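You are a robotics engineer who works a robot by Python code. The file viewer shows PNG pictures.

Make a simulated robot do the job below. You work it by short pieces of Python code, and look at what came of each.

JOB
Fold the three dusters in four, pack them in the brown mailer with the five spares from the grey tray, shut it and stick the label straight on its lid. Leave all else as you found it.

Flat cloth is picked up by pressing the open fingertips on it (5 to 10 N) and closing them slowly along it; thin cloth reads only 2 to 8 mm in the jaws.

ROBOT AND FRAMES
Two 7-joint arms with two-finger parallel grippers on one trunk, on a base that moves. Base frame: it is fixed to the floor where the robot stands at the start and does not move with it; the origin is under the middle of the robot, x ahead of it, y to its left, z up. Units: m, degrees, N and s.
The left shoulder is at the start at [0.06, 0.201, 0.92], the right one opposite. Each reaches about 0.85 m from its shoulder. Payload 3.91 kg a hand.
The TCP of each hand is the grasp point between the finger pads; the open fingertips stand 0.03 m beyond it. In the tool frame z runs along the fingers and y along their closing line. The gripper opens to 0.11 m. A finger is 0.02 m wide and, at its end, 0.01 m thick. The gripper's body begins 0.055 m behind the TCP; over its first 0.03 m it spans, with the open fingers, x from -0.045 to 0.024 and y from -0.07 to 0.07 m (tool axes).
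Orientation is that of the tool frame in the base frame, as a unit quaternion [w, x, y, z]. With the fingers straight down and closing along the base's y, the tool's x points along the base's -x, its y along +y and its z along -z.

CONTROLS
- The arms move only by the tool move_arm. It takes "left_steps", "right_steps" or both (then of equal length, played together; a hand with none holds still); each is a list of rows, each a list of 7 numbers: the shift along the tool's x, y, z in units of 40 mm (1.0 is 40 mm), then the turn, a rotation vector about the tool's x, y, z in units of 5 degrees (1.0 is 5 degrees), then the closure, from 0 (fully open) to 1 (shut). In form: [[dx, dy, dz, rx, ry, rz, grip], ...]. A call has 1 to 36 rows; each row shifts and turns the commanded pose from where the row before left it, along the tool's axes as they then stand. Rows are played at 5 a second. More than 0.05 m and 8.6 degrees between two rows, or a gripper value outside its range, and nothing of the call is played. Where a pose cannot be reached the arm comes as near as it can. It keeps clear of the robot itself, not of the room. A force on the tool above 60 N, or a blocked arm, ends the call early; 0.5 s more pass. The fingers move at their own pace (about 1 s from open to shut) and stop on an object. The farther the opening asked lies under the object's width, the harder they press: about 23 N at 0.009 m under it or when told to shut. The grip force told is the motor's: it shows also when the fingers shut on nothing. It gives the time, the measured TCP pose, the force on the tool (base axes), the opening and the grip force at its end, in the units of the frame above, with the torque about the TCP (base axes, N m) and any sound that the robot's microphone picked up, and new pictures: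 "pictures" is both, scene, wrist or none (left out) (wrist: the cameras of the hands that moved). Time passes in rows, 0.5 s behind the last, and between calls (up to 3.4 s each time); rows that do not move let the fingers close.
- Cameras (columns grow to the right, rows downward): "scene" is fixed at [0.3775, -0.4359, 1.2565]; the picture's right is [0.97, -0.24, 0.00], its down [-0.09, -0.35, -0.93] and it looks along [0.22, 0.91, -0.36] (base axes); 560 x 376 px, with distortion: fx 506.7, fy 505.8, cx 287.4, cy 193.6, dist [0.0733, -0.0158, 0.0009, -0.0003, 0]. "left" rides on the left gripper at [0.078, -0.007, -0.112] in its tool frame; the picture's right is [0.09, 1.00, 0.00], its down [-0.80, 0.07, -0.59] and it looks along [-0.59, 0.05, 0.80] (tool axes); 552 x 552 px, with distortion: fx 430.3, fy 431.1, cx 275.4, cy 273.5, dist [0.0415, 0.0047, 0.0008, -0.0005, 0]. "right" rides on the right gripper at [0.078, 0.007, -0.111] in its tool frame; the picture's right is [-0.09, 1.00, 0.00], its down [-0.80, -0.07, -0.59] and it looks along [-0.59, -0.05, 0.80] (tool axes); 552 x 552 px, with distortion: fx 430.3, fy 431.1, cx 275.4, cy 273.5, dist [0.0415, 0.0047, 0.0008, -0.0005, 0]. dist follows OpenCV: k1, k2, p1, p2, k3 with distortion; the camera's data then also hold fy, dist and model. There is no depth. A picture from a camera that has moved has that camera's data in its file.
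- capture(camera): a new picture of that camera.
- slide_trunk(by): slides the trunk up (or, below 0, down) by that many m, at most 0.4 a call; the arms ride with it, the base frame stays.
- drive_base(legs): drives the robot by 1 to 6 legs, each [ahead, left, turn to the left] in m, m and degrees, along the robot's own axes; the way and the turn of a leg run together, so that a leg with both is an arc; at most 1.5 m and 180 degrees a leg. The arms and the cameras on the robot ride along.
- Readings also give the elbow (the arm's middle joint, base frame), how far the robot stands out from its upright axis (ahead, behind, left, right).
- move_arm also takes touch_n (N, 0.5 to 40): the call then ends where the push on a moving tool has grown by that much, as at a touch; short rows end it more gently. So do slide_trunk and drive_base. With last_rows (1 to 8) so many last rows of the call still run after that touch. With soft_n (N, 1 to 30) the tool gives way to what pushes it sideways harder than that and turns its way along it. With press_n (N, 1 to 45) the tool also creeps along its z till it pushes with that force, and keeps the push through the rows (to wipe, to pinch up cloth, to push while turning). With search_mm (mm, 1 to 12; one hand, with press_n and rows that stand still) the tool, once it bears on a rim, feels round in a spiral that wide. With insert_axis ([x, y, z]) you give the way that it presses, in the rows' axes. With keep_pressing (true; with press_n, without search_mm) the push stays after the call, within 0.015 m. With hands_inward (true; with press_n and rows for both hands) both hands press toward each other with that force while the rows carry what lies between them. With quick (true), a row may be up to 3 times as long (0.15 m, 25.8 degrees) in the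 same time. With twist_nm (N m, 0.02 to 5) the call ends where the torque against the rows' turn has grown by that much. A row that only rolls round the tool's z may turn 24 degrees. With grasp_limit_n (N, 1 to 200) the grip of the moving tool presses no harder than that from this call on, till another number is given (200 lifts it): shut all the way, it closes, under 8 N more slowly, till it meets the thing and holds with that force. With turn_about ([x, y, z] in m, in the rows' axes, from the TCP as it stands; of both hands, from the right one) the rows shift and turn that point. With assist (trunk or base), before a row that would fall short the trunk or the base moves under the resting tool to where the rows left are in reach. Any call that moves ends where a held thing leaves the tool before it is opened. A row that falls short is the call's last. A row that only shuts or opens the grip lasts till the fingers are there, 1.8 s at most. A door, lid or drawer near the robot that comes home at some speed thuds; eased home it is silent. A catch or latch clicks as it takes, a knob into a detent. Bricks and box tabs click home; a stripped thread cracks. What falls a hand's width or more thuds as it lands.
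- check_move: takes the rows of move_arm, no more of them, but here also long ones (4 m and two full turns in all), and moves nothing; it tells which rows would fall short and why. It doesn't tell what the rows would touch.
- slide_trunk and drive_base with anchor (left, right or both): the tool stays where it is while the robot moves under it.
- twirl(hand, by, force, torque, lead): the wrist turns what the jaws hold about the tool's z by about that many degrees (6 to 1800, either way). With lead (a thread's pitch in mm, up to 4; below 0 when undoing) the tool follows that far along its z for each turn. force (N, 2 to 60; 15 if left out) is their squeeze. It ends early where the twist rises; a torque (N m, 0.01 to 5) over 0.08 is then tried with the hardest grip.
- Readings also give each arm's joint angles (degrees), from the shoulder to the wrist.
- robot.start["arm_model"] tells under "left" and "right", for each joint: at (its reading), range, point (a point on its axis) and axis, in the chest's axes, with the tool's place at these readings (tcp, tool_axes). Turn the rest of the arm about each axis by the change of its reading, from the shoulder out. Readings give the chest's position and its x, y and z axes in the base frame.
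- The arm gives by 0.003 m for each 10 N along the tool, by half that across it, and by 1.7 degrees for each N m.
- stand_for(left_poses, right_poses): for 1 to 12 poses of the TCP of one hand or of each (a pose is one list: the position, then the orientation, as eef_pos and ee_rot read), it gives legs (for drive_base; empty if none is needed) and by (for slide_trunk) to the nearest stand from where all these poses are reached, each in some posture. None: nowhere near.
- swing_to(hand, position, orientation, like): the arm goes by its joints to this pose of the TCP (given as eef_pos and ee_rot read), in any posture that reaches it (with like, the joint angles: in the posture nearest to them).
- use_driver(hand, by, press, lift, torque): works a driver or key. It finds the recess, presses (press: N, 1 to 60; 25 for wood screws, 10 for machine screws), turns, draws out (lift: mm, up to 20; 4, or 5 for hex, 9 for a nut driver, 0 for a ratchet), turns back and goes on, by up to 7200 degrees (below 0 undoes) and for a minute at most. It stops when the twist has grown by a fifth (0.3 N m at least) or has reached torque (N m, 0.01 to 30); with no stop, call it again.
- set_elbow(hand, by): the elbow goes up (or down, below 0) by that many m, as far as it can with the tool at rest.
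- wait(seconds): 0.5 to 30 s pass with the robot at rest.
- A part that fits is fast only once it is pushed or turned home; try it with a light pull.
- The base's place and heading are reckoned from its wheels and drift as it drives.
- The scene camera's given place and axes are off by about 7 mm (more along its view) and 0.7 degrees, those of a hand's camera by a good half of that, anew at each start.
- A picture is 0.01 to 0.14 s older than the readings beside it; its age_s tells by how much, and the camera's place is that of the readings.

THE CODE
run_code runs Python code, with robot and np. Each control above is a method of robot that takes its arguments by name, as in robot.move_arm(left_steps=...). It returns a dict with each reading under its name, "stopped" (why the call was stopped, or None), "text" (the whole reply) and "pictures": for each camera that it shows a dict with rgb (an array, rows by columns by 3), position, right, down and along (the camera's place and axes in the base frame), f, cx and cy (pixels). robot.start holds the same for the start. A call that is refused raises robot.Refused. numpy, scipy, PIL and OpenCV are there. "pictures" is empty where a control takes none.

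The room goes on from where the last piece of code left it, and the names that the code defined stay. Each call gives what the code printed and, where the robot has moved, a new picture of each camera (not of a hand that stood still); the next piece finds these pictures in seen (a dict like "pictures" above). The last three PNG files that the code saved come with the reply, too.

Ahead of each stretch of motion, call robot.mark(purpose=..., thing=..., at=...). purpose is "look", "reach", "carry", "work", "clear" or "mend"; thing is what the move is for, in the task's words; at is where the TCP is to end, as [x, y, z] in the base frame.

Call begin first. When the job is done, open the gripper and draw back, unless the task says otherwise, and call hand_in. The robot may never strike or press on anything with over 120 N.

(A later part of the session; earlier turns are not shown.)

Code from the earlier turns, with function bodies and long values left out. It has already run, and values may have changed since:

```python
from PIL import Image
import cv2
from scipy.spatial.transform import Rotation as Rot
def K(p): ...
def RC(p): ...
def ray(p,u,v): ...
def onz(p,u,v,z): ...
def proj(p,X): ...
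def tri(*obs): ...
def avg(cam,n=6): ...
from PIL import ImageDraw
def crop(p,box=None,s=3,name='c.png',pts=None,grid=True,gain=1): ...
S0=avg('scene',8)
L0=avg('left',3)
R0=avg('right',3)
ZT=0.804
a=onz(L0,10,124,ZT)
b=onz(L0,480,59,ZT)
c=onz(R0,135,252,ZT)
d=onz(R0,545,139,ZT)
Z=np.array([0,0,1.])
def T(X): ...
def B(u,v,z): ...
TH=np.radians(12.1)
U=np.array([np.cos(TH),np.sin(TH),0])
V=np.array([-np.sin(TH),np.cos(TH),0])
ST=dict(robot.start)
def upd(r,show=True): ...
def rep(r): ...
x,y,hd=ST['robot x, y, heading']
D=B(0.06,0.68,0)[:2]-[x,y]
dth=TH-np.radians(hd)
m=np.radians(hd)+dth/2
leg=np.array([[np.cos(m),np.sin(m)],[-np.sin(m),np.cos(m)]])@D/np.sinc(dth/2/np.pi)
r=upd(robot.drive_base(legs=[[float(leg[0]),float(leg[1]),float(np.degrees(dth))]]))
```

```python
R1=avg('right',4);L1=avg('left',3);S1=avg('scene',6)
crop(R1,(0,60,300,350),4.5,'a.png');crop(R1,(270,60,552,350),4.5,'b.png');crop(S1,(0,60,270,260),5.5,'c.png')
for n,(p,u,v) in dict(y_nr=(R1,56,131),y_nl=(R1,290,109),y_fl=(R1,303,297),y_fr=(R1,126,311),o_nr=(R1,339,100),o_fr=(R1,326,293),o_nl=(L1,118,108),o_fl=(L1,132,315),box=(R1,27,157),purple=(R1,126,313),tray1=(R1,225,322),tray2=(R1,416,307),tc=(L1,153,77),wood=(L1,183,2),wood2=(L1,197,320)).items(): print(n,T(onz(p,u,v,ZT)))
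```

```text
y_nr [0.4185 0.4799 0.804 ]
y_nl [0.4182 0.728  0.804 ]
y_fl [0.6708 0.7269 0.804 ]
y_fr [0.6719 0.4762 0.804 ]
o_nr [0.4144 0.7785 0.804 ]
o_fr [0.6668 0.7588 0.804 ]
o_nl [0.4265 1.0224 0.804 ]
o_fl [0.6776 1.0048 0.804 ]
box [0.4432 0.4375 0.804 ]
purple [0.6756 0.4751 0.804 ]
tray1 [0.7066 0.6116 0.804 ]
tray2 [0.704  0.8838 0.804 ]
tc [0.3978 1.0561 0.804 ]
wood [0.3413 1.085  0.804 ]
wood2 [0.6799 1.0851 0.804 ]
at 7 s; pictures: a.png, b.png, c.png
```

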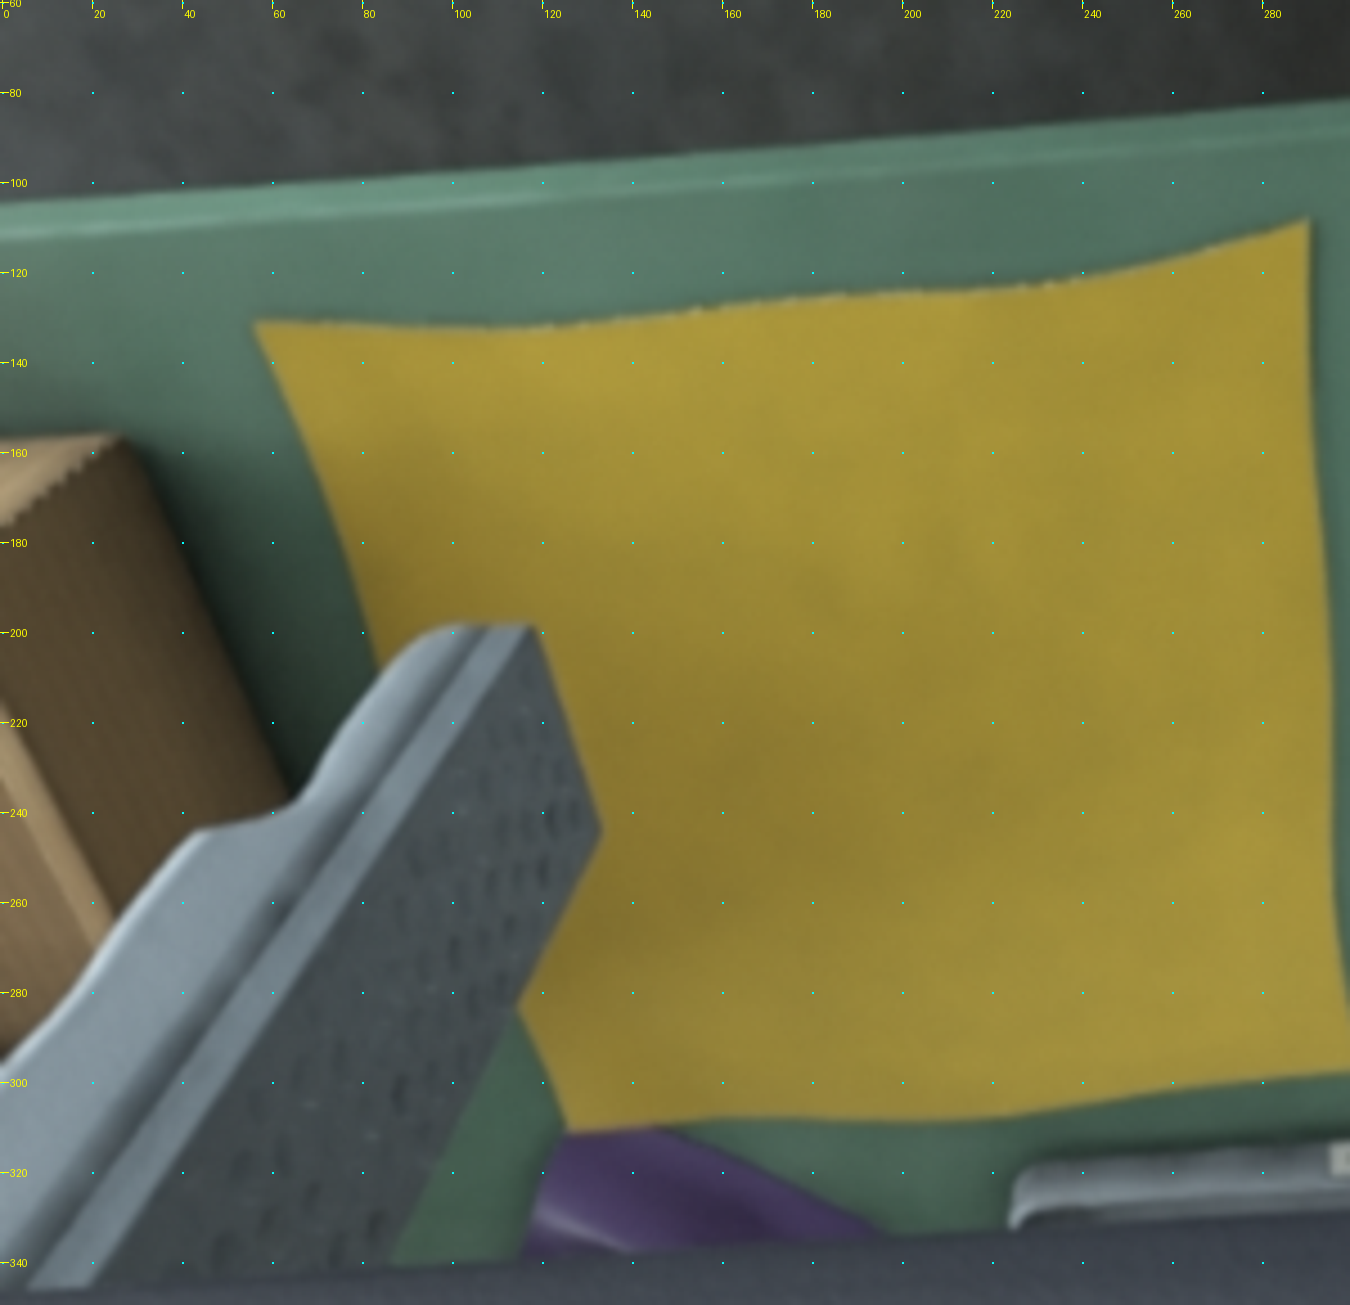

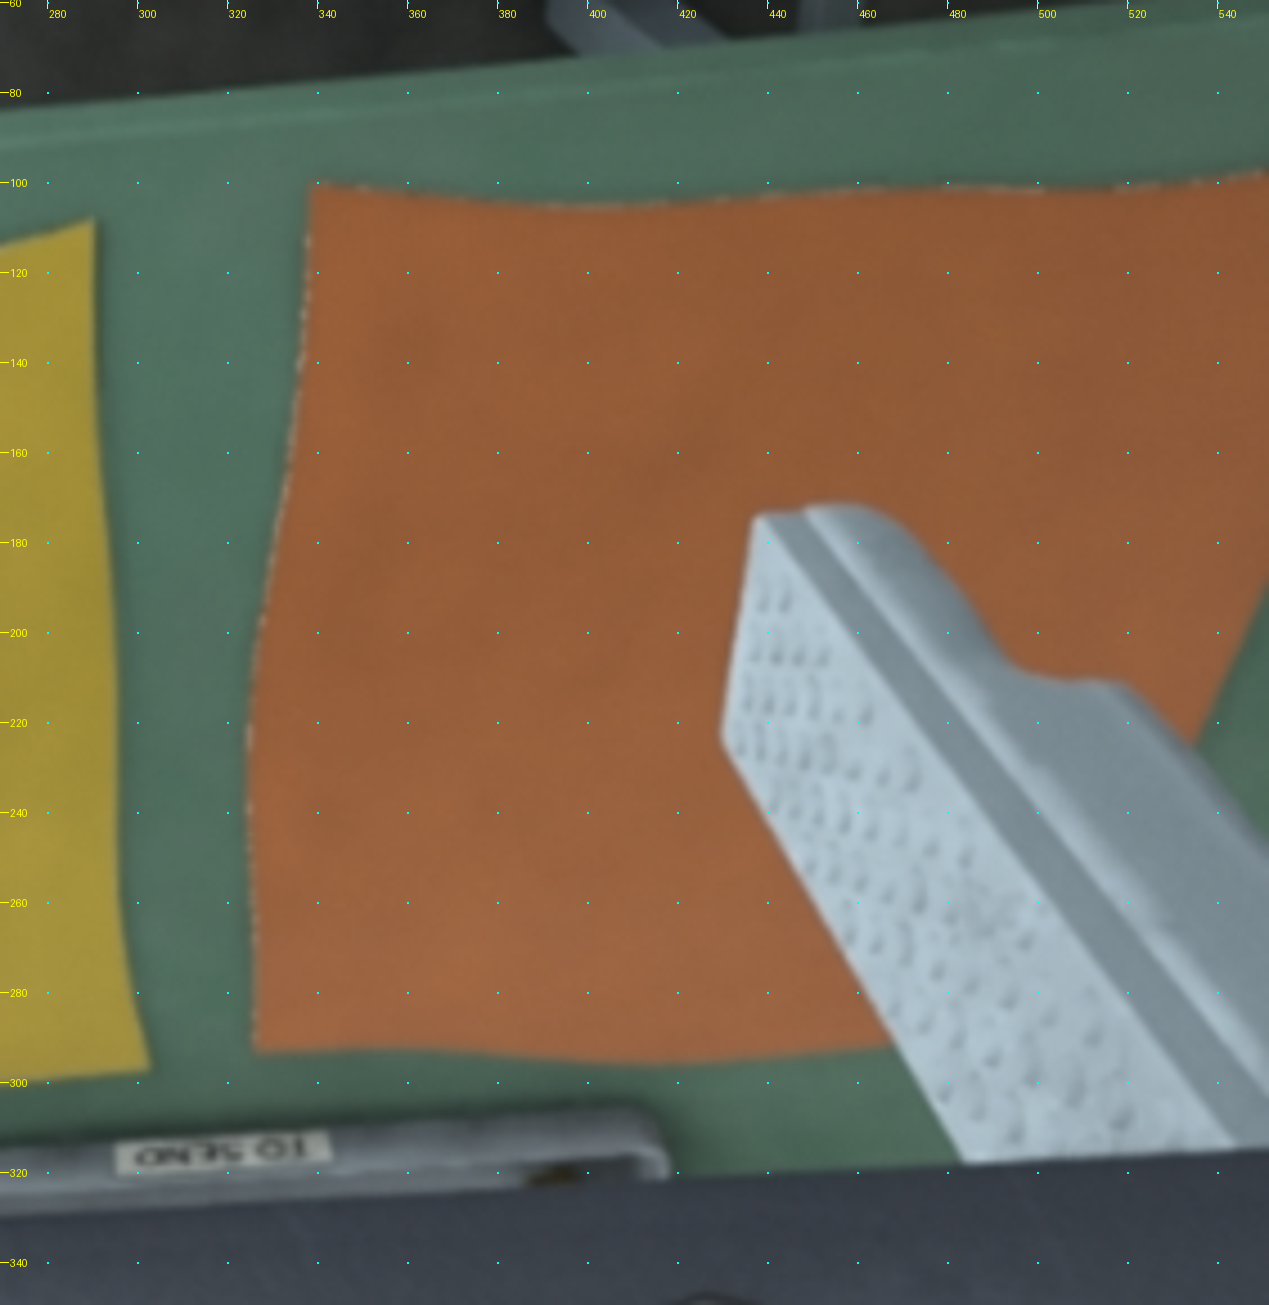

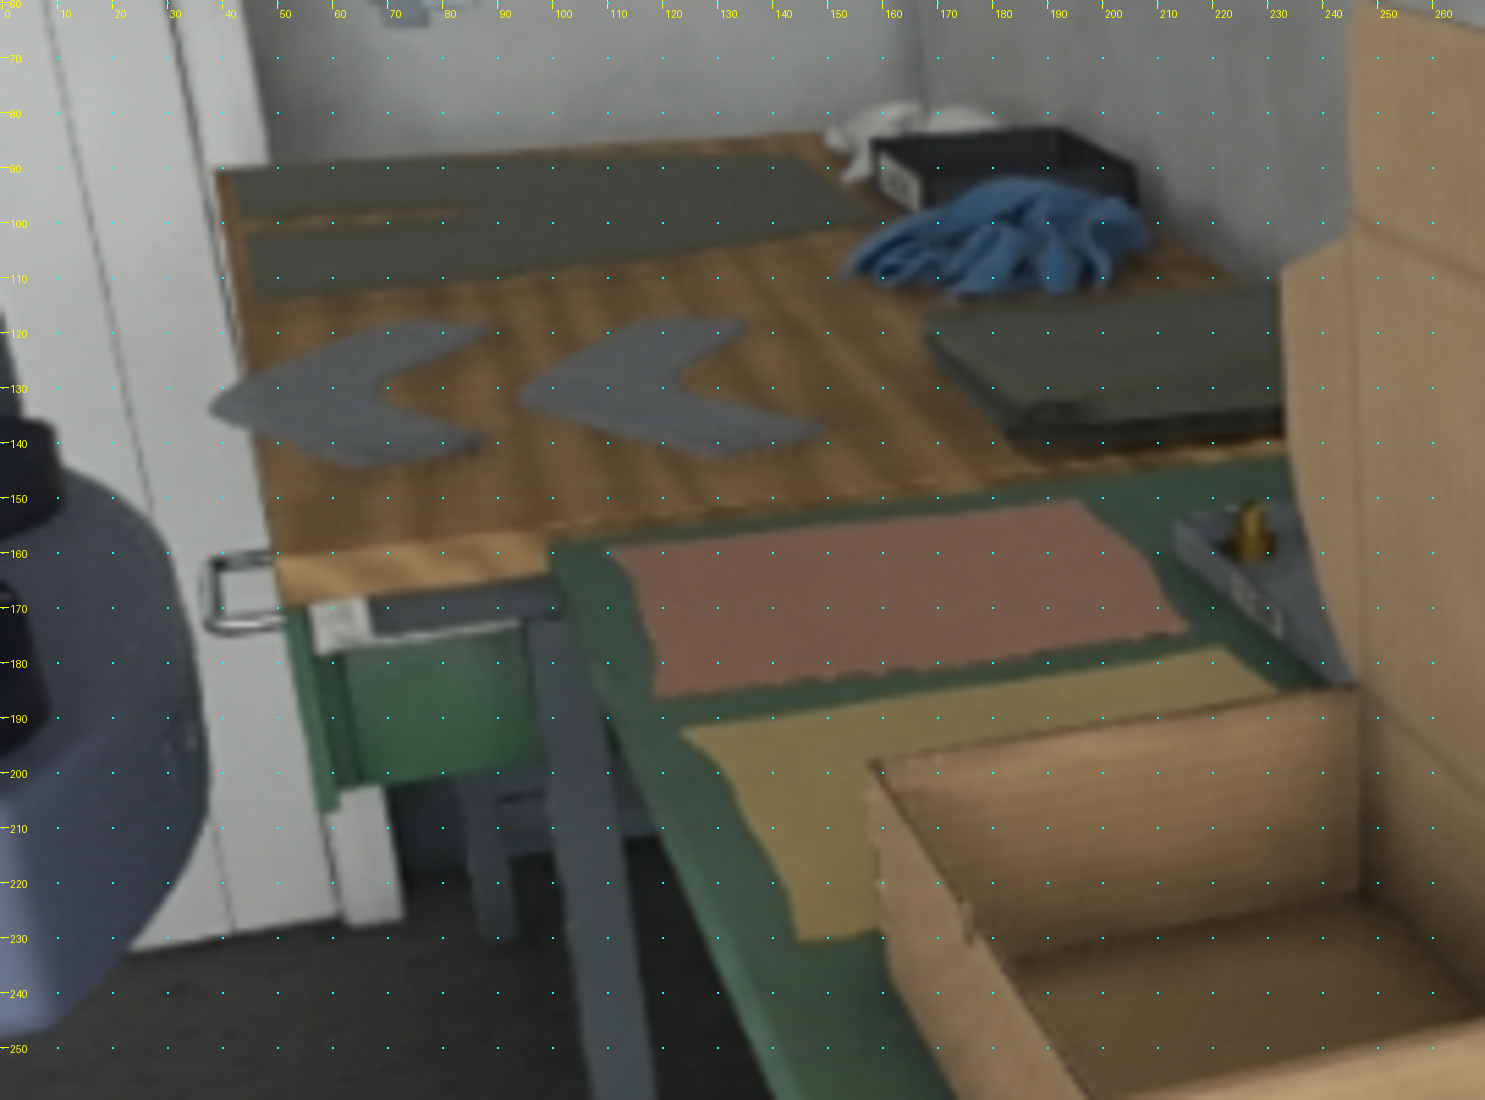

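```python
from scipy.interpolate import PchipInterpolator
MT=np.array([U,V,Z]) # base->T
R0m=np.diag([-1.,1,-1])
def ori(yaw=0,pitch=0,roll=0):
    # yaw about vertical; pitch>0 points the fingers away from the camera side; roll about tool x
    return Rot.from_euler('z',yaw,degrees=True).as_matrix()@R0m@Rot.from_euler('y',-pitch,degrees=True).as_matrix()@Rot.from_euler('x',roll,degrees=True).as_matrix()
def cur(h):
    q=ST[h+'_ee_rot'];return T(ST[h+'_eef_pos']),MT@Rot.from_quat([q[1],q[2],q[3],q[0]]).as_matrix()
GR={'left':0.,'right':0.}
def G(w): return float(np.clip(1-w/0.11,0,1))
def sample(h,wps,start=None):
    """wps: (n_rows,pos,R,grip); None keeps. smooth path through them"""
    p,R=cur(h) if start is None else start[:2];g=GR[h]
    ts=[0];P=[p];Rs=[R];Gs=[g]
    for n,pp,RR,gg in wps:
        ts.append(ts[-1]+n);P.append(P[-1] if pp is None else np.array(pp,float));Rs.append(Rs[-1] if RR is None else RR);Gs.append(Gs[-1] if gg is None else gg)
    t=np.arange(ts[-1]+1)
    Pi=PchipInterpolator(ts,np.array(P))(t) if len(ts)>2 else np.array([P[0]+(P[1]-P[0])*k/ts[1] for k in t])
    Gi=np.interp(t,ts,Gs);Ri=[]
    for k in t:
        i=min(np.searchsorted(ts,k,side='right')-1,len(ts)-2);s=(k-ts[i])/(ts[i+1]-ts[i])
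        Ri.append(Rs[i]@Rot.from_rotvec(s*Rot.from_matrix(Rs[i].T@Rs[i+1]).as_rotvec()).as_matrix())
    return list(Pi),Ri,list(Gi)
def torows(P,R,Gi):
    rows=[]
    for k in range(1,len(P)):
        d=R[k-1].T@(P[k]-P[k-1]);rv=Rot.from_matrix(R[k-1].T@R[k]).as_rotvec(degrees=True)
        rows.append([float(x) for x in (*(d/0.04),*(rv/5),np.clip(Gi[k],0,1))])
    return rows
def mk(h,wps): return torows(*sample(h,wps))
def pad(a):
    n=max(len(v) for v in a.values())
    for k,v in a.items():
        while len(v)<n: v.append([0,0,0,0,0,0,v[-1][6]])
    return a
def args(L,R):
    a={}
    if L: a['left_steps']=mk('left',L)
    if R: a['right_steps']=mk('right',R)
    return pad(a)
def chk(L=None,R=None):
    a=args(L,R)
    for k,v in a.items():
        v=np.array(v);print(k,len(v),'max step',np.linalg.norm(v[:,:3],axis=1).max().round(2)*.04,np.linalg.norm(v[:,3:6],axis=1).max().round(2)*5)
    print(robot.check_move(**a)['text'])
def play(a,show=True,**kw):
    r=robot.move_arm(**a,**kw)
    for h in('left','right'):
        if h+'_steps' in a: GR[h]=a[h+'_steps'][-1][6]
    return upd(r,show)
def mv(L=None,R=None,show=True,**kw): return play(args(L,R),show,**kw)
def mark(p,t,at): robot.mark(purpose=p,thing=t,at=[float(x) for x in B(*at)])
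L=[(10,(0.52,0.80,1.14),ori(-25),None)];R=[(10,(0.53,0.56,1.16),ori(10),None)]
chk(L,R)
mark('reach','yellow duster',(0.545,0.52,0.834))
r=mv(L,R)
R2=avg('right',3);L2=avg('left',3)
crop(R2,(0,0,552,350),2.8,'a.png');crop(L2,(0,0,552,350),2.8,'b.png')
```

```text
left_steps 10 max step 0.0388 2.45
right_steps 10 max step 0.022799999999999997 1.05
every row is in reach
t 9.8 stopped: None
  left T [0.5195 0.7985 1.141 ] F [0.  0.1 0.1] w 0.11 gf 0.1 q [-6.0, 23.3, 22.2, 84.1, -26.6, 84.6, 7.9]
  right T [0.529  0.5587 1.1608] F [-0.2 -0.1 -0.1] w 0.11 gf 0.1 q [-23.4, 25.2, 1.3, 77.3, -18.7, 86.5, 16.7]
  > left joints allow a turn about the tool's z of: [200.0, -170.0]
  > right joints allow a turn about the tool's z of: [210.0, -200.0]
at 10 s; pictures: scene, right, left, a.png, b.png
```

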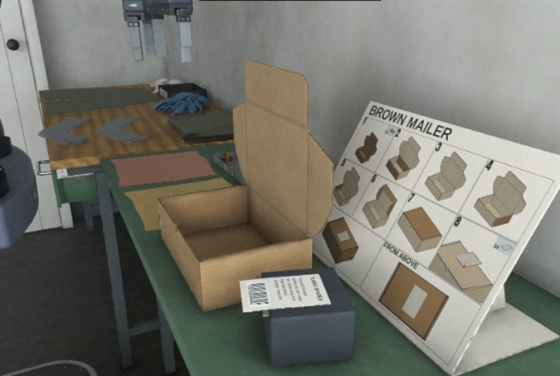

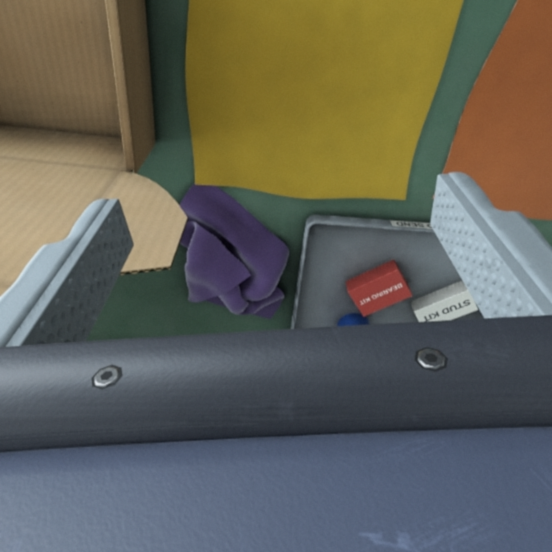

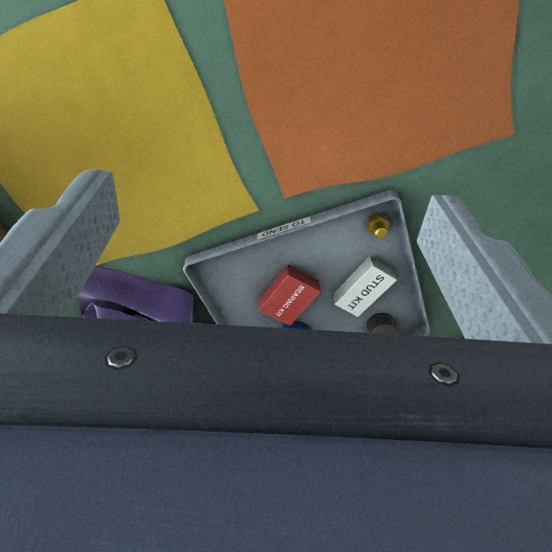

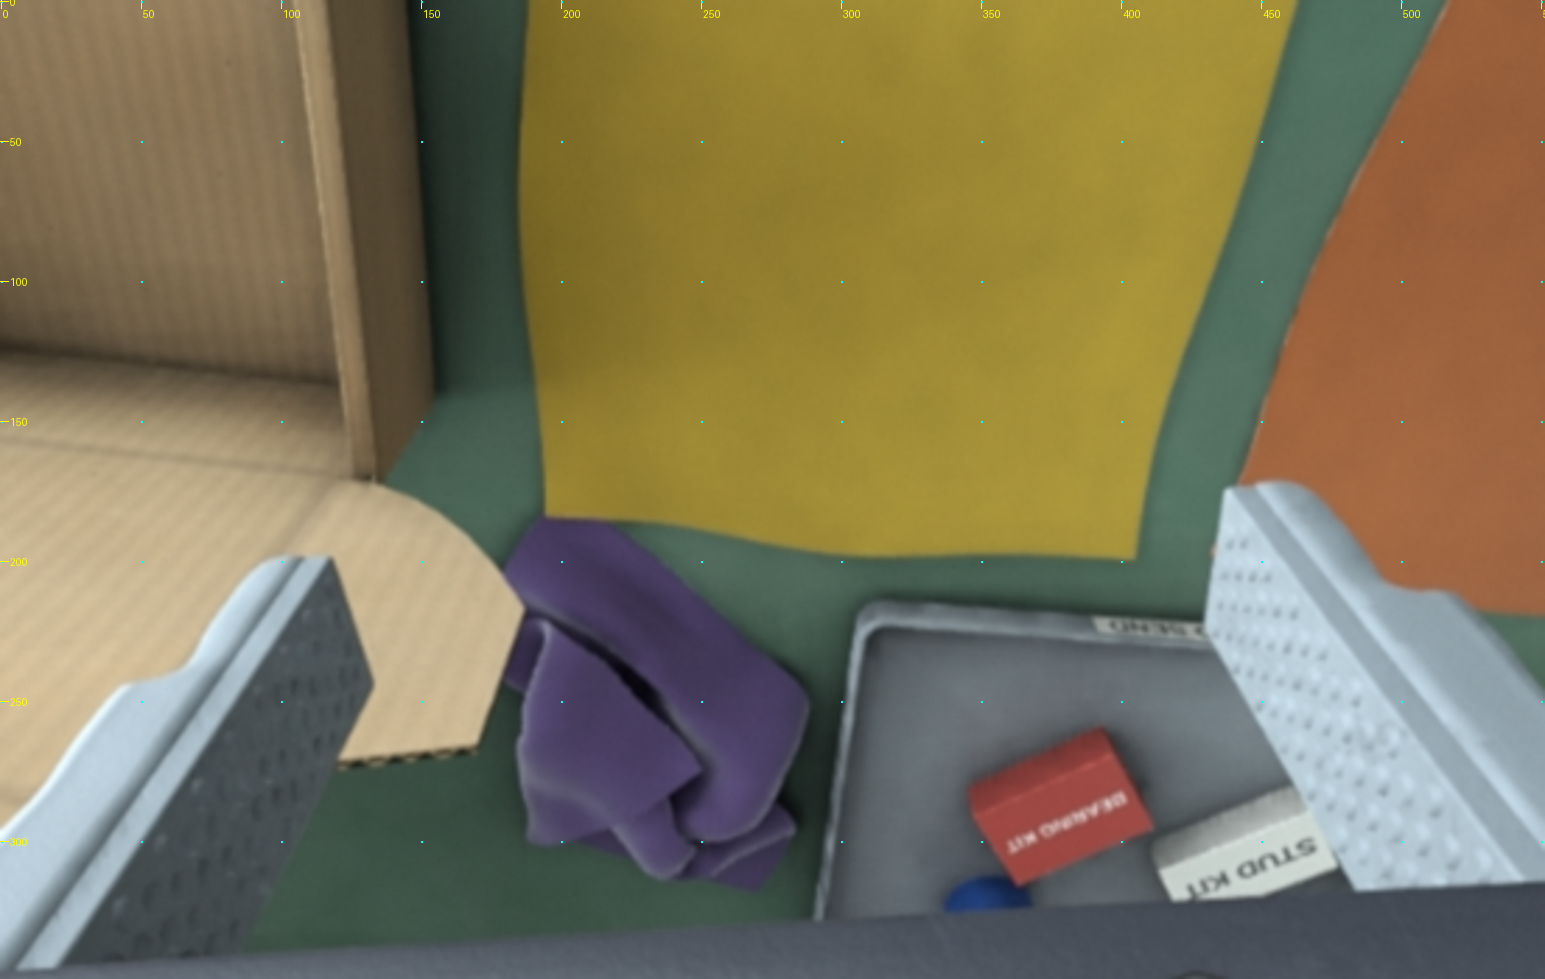

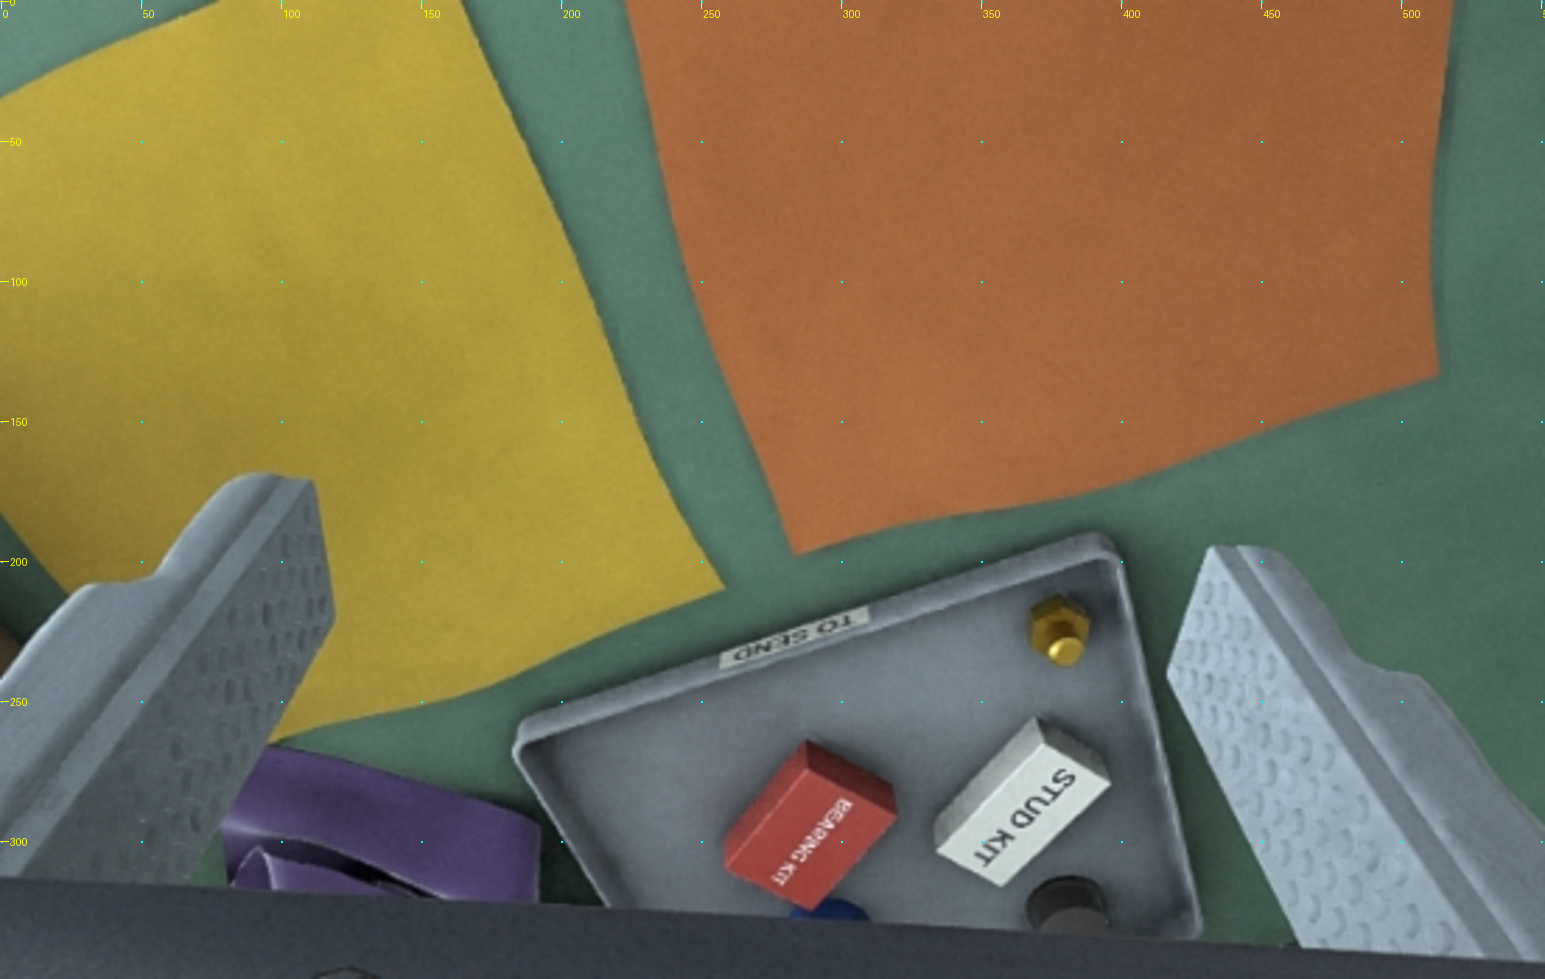

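```python
def tt(n,*o):
    X,e=tri(*o);print(n,T(X),e);return T(X)
tt('yfl',(R2,405,199),(L2,258,209),(R1,303,297))
tt('ofr',(L2,283,197.5),(R1,326,293))
tt('ear top outer',(R2,169.5,266),(S0,232.5,109))
tt('BLt',(R2,133,171),(S0,246,184.5))
tt('red1',(R2,363,315),(L2,289,324));tt('red2',(R2,411,294.5),(L2,319.5,290));
for n,(p,u,v,z) in dict(yfr=(R2,194,184,ZT),boxBLb=(R2,154,141,ZT),BLt=(R2,133,171,.884),in1=(R2,120,136,ZT+.004),in2=(R2,0,125,ZT+.004),ofl=(L2,513,133.5,ZT),
   p1=(R2,288,250,ZT),p2=(R2,269,317,ZT),p3=(R2,188,300,ZT),p4=(R2,180,243,ZT),p5=(R2,250,275,ZT+.02)).items(): print(n,T(onz(p,u,v,z)))
def top(p,u0,u1,v0,v1,z=None,res=0.0005,name='top.png',pts=None,save=True,gain=1):
    z=ZT if z is None else z
    us=np.arange(u1,u0,-res);vs=np.arange(v1,v0,-res)
    uu,vv=np.meshgrid(us,vs,indexing='ij');X=uu[...,None]*U+vv[...,None]*V+z*Z
    c=(X-p['position'])@RC(p).T;x=c[...,0]/c[...,2];y=c[...,1]/c[...,2];k1,k2,p1,p2,k3=p['dist'];r2=x*x+y*y;f=1+k1*r2+k2*r2*r2
    mx=p['f']*(x*f+2*p1*x*y+p2*(r2+2*x*x))+p['cx'];my=p['fy']*(y*f+p1*(r2+2*y*y)+2*p2*x*y)+p['cy'];mx[(c[...,2]<0.01)|(r2>1.5)]=-10
    a=cv2.remap(p['rgb'],mx.astype(np.float32),my.astype(np.float32),cv2.INTER_CUBIC)
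    a=np.clip(a.astype(float)*gain,0,255).astype(np.uint8)
    I=Image.fromarray(a);d=ImageDraw.Draw(I)
    for u in np.arange(np.ceil(u0/.02)*.02,u1,.02):
        d.text((2,(u1-u)/res-5),'%.2f'%u,fill=(255,255,0))
        for v in np.arange(np.ceil(v0/.02)*.02,v1,.02):
            x,y=(v1-v)/res,(u1-u)/res;d.ellipse([x-1,y-1,x+1,y+1],fill=(0,255,255))
    for v in np.arange(np.ceil(v0/.02)*.02,v1,.02): d.text(((v1-v)/res-10,2),'%.2f'%v,fill=(255,255,0))
    for q in (pts or []):
        x,y=(v1-q[1])/res,(u1-q[0])/res;d.ellipse([x-4,y-4,x+4,y+4],outline=(255,0,0))
    if save: I.save(name)
    return I
top(R1,0.38,0.74,0.42,1.04,name='a.png');top(R2,0.48,0.92,0.36,0.92,name='b.png');top(L2,0.48,0.92,0.46,1.04,name='c.png')
```

```text
yfl [0.6668 0.7262 0.8069] [0.003, 0.0041, 0.0014]
ofr [0.6542 0.7589 0.8178] [0.0015, 0.0015]
ear top outer [0.6299 0.4946 1.0355] [0.0041, 0.0041]
BLt [0.6302 0.4322 0.8881] [0.0044, 0.0044]
red1 [0.8343 0.7066 0.8254] [0.0037, 0.0037]
red2 [0.7924 0.7622 0.8255] [0.0042, 0.0042]
yfr [0.6732 0.4762 0.804 ]
boxBLb [0.6264 0.4343 0.804 ]
BLt [0.6273 0.4323 0.884 ]
in1 [0.6228 0.3996 0.808 ]
in2 [0.6233 0.2775 0.808 ]
ofl [0.6733 1.0049 0.804 ]
p1 [0.7552 0.5951 0.804 ]
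p2 [0.8732 0.5794 0.804 ]
p3 [0.8507 0.4632 0.804 ]
p4 [0.7563 0.4562 0.804 ]
p5 [0.7848 0.5482 0.824 ]
at 10 s; pictures: a.png, b.png, c.png
```

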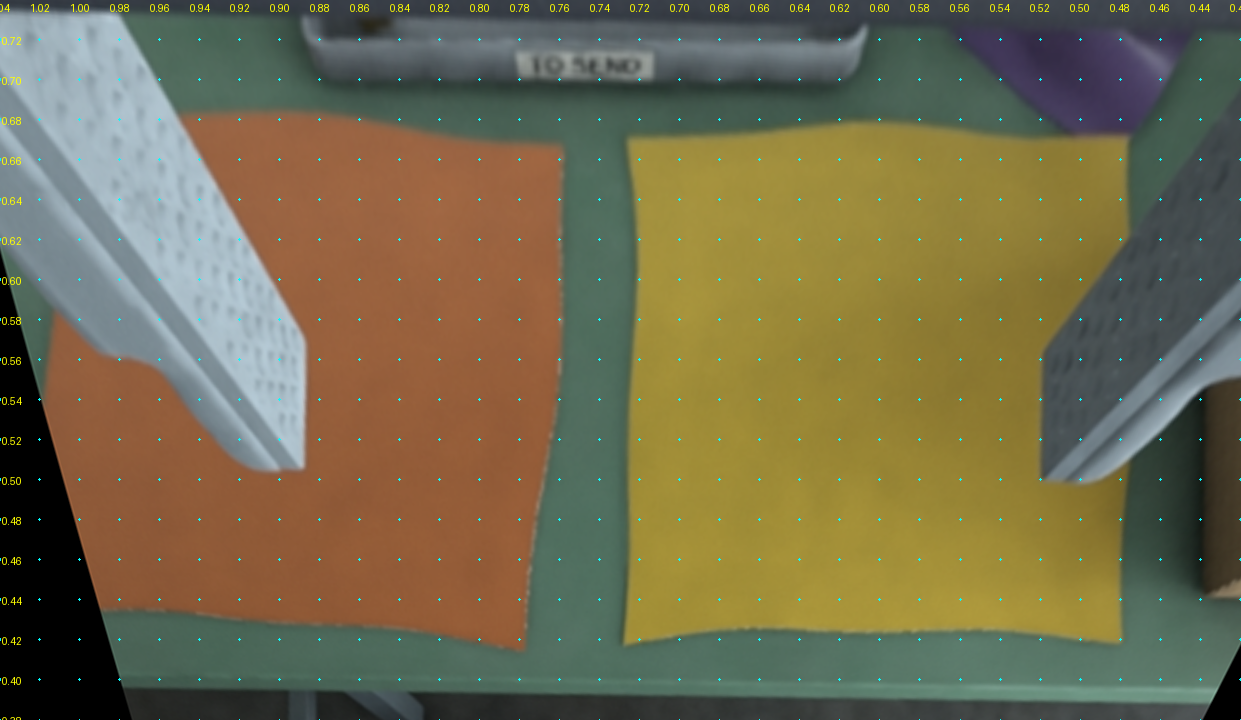

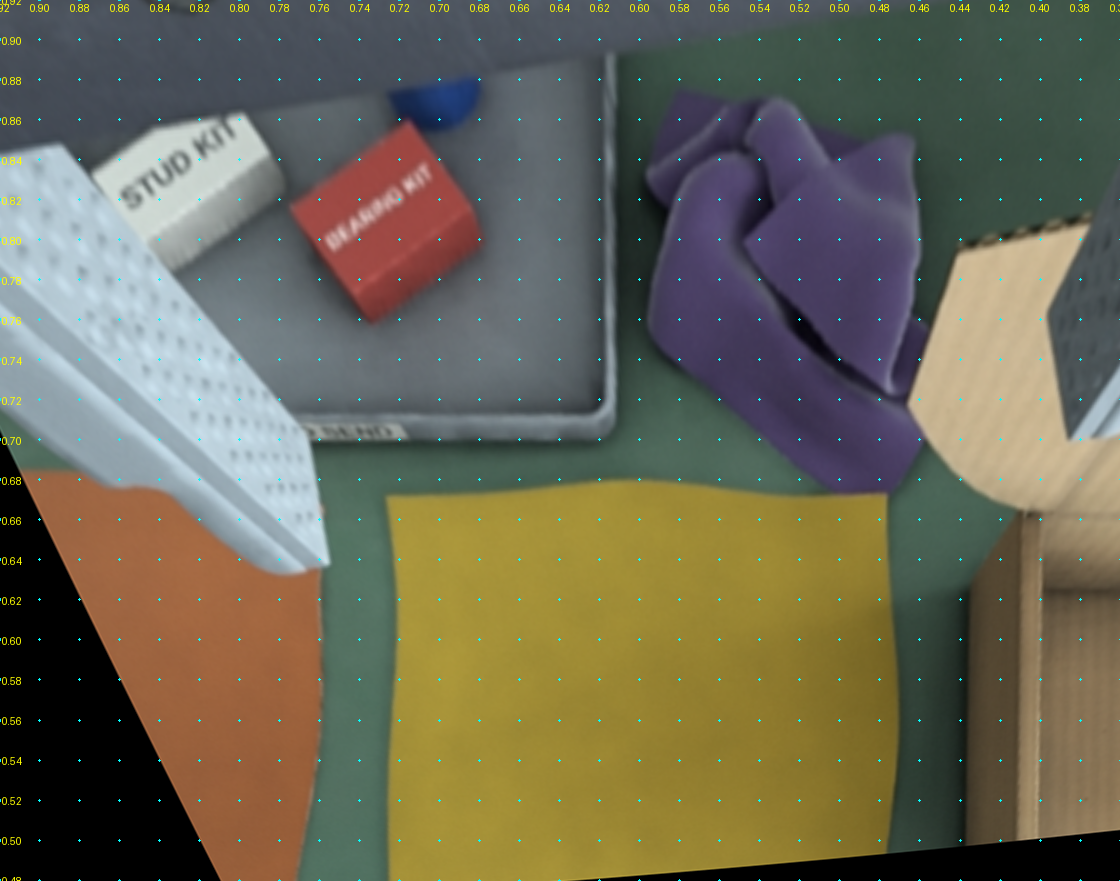

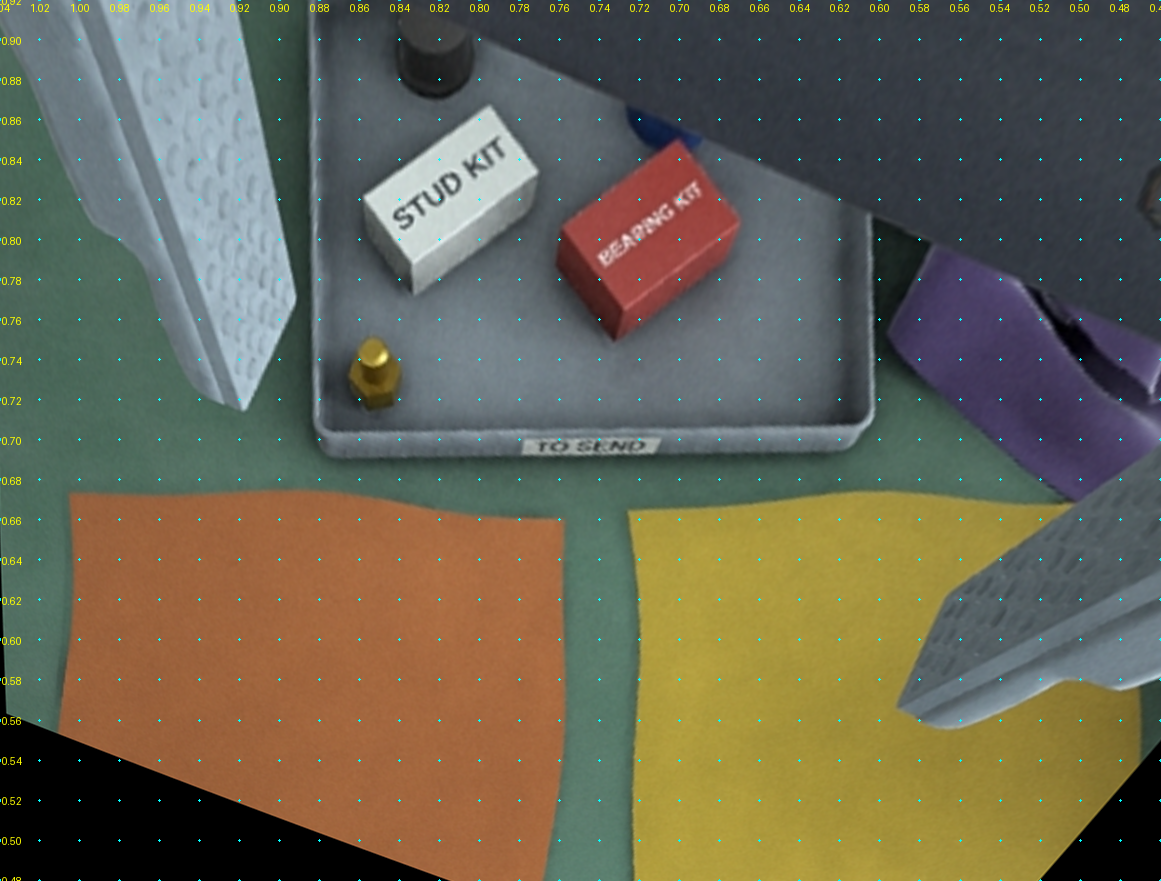

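```python
def toolpts(h,pts):
    p,R=cur(h);return np.array([MT.T@(p+R@np.array(q)) for q in pts])
tp=[(sx*.01,sy*.055,.03) for sy in(-1,1) for sx in(1,-1)]
a=proj(L2,toolpts('left',tp));b=proj(R2,toolpts('right',tp));print(a,b)
ims=[]
for p,q,bx in((L2,a,(70,150,150,250)),(L2,a,(400,170,480,270)),(R2,b,(70,170,150,270)),(R2,b,(410,150,490,250))):
    crop(p,bx,5,'t.png',pts=q);ims.append(np.array(Image.open('t.png')))
Image.fromarray(np.hstack(ims)).save('a.png')
import os;os.remove('t.png')
```

```text
[[120.2863 178.2585]
 [127.2396 227.9928]
 [428.8562 203.036 ]
 [413.3712 249.2272]] [[121.1811 202.4166]
 [136.7995 248.5747]
 [429.271  177.426 ]
 [422.4502 227.0571]]
at 10 s; pictures: a.png
```

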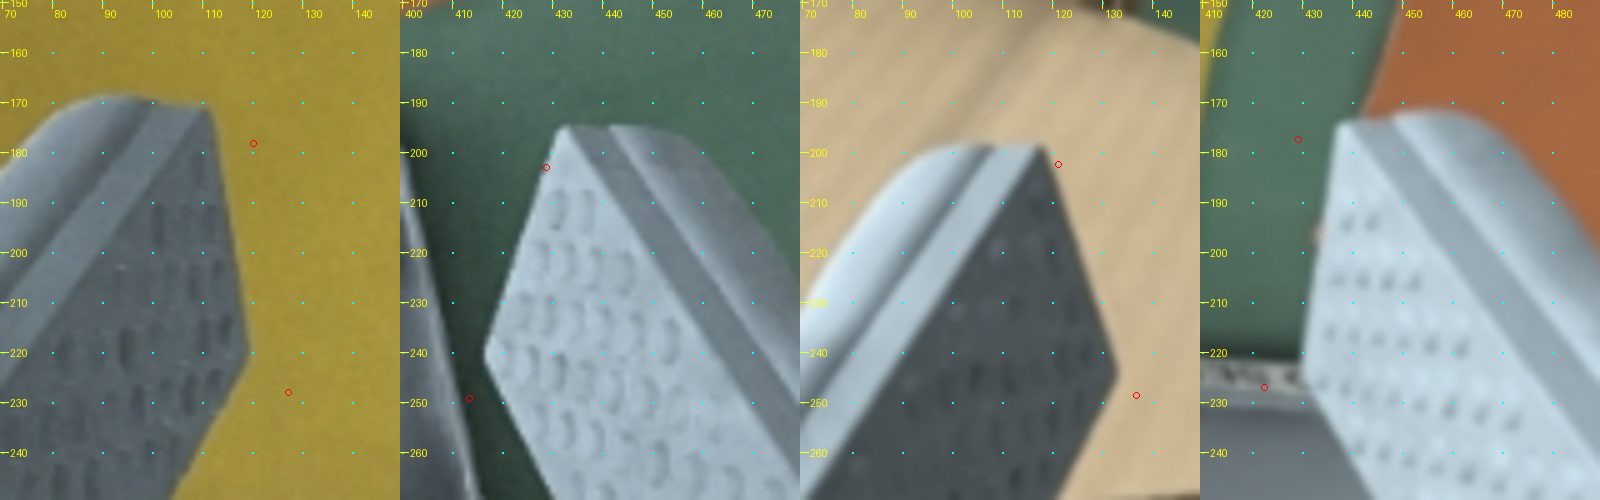

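```python
L=[(10,(0.535,0.71,1.0),ori(-90),G(0.05)),(5,(0.545,0.688,0.885),None,None)]
R=[(10,(0.535,0.53,1.0),ori(90),G(0.05)),(5,(0.545,0.518,0.885),None,None)]
chk(L,R)
```

```text
left_steps 15 max step 0.026000000000000002 6.5
right_steps 15 max step 0.0252 8.0
every row is in reach
at 10 s; pictures: scene
```

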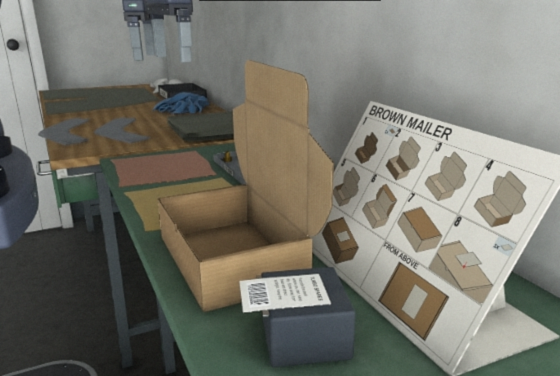

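```python
mark('reach','yellow duster',(0.545,0.518,0.834))
r=mv(L,R)
R3=avg('right',2);L3=avg('left',2)
top(R3,0.38,0.74,0.42,0.80,name='a.png');top(L3,0.38,0.74,0.42,0.80,name='b.png')
```

```text
t 13.3 stopped: None
  left T [0.5445 0.6873 0.8848] F [-0.  -0.1  0.1] w 0.0503 gf 0.1 q [-5.6, 57.0, 25.5, 89.9, -49.8, 57.0, -31.9]
  right T [0.5466 0.5179 0.8846] F [-0.4  0.1  0. ] w 0.0502 gf 0.0 q [-1.7, 44.8, 7.1, 97.8, -35.7, 45.7, -56.8]
  > left joints allow a turn about the tool's z of: [150.0, -280.0]
  > right joints allow a turn about the tool's z of: [300.0, -130.0]
at 13 s; pictures: scene, right, left, a.png, b.png
```

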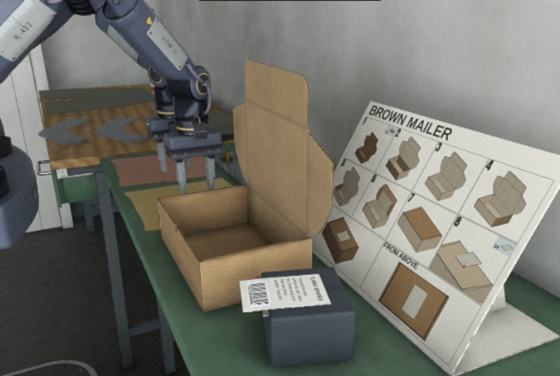

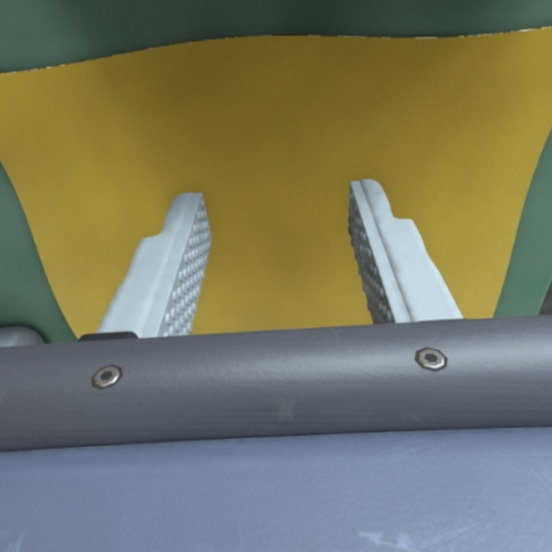

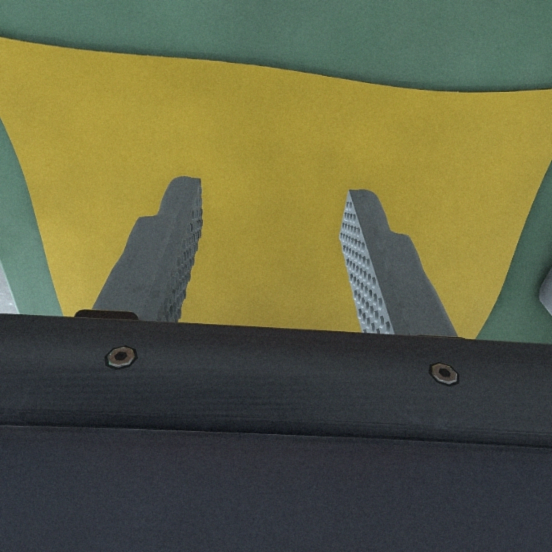

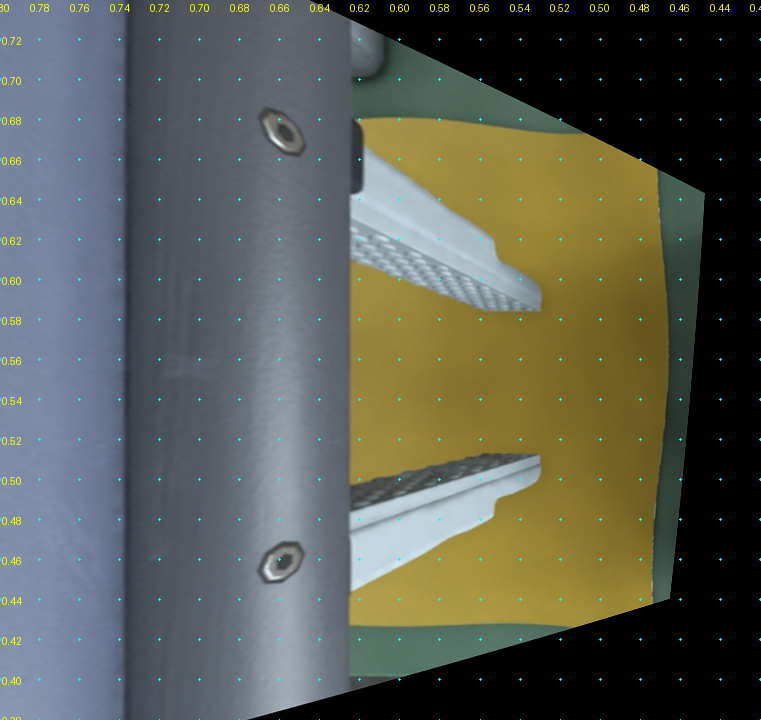

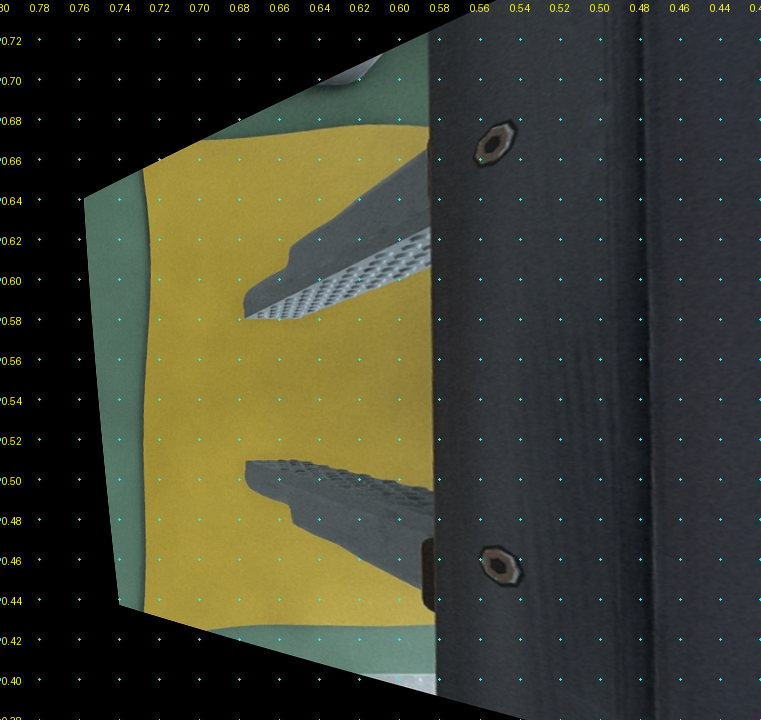

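```python
r=mv([(4,(0.547,0.686,0.842),ori(-90),None)],[(4,(0.547,0.516,0.842),ori(90),None)])
def still(h,n,g=None):
    g0=GR[h];g=g0 if g is None else g
    return [[0,0,0,0,0,0,float(g0+(g-g0)*(k+1)/n)] for k in range(n)]
mark('work','yellow duster',(0.547,0.516,0.834))
r=play(dict(left_steps=still('left',5),right_steps=still('right',5)),press_n=7)
```

```text
t 14.7 stopped: None
  left T [0.5469 0.686  0.8423] F [ 0.   0.2 -0.1] w 0.0503 gf 0.1 q [-5.7, 61.7, 22.5, 89.3, -52.7, 52.0, -30.4]
  right T [0.5474 0.5161 0.8426] F [-0.1  0.2  0. ] w 0.0502 gf 0.0 q [-1.4, 50.2, 4.8, 97.2, -38.1, 40.9, -55.2]
  > left joints allow a turn about the tool's z of: [150.0, -280.0]
  > right joints allow a turn about the tool's z of: [300.0, -130.0]
t 16.0 stopped: None
  left T [0.5473 0.6854 0.8315] F [-0.1  0.4  5. ] w 0.0503 gf 0.0 q [-5.7, 63.1, 21.8, 88.8, -53.4, 50.9, -30.1]
  right T [0.5477 0.5159 0.8316] F [-0.5 -0.6  5.5] w 0.0502 gf 0.1 q [-1.2, 51.7, 4.2, 96.8, -38.7, 39.5, -54.8]
  > left joints allow a turn about the tool's z of: [150.0, -280.0]
  > right joints allow a turn about the tool's z of: [300.0, -130.0]
at 16 s; pictures: scene, right, left
```

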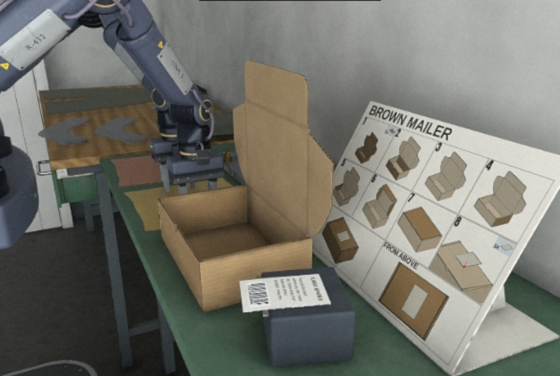

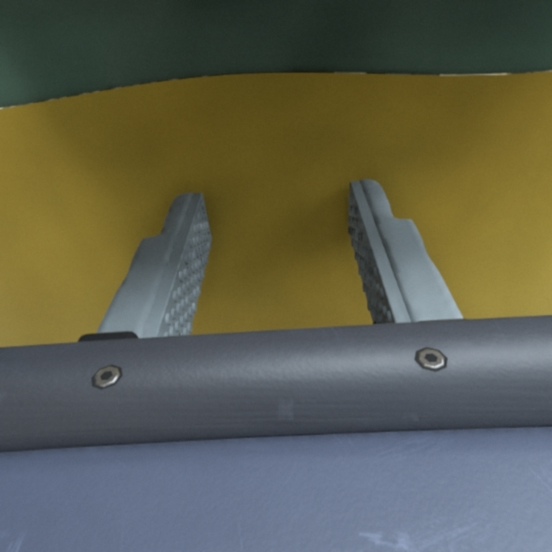

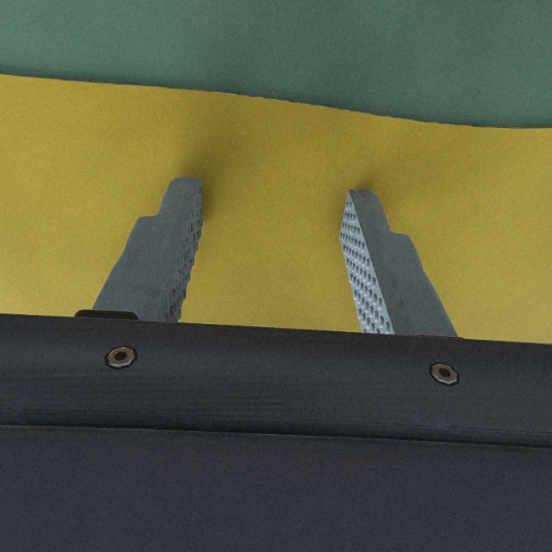

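```python
ZT=0.801
r=play(dict(left_steps=still('left',10,1.),right_steps=still('right',10,1.)),press_n=7)
```

```text
t 29.8 stopped: None
  left T [0.5477 0.685  0.8315] F [0.8 0.  7. ] w 0.0053 gf 3.1 q [-5.8, 63.1, 21.7, 88.7, -53.3, 50.9, -30.2]
  right T [0.5485 0.516  0.8316] F [ 0.4 -0.7  7.1] w 0.0054 gf 3.5 q [-1.3, 51.8, 4.2, 96.5, -38.7, 39.7, -54.9]
  > left joints allow a turn about the tool's z of: [150.0, -280.0]
  > right joints allow a turn about the tool's z of: [300.0, -130.0]
at 30 s; pictures: scene, right, left
```

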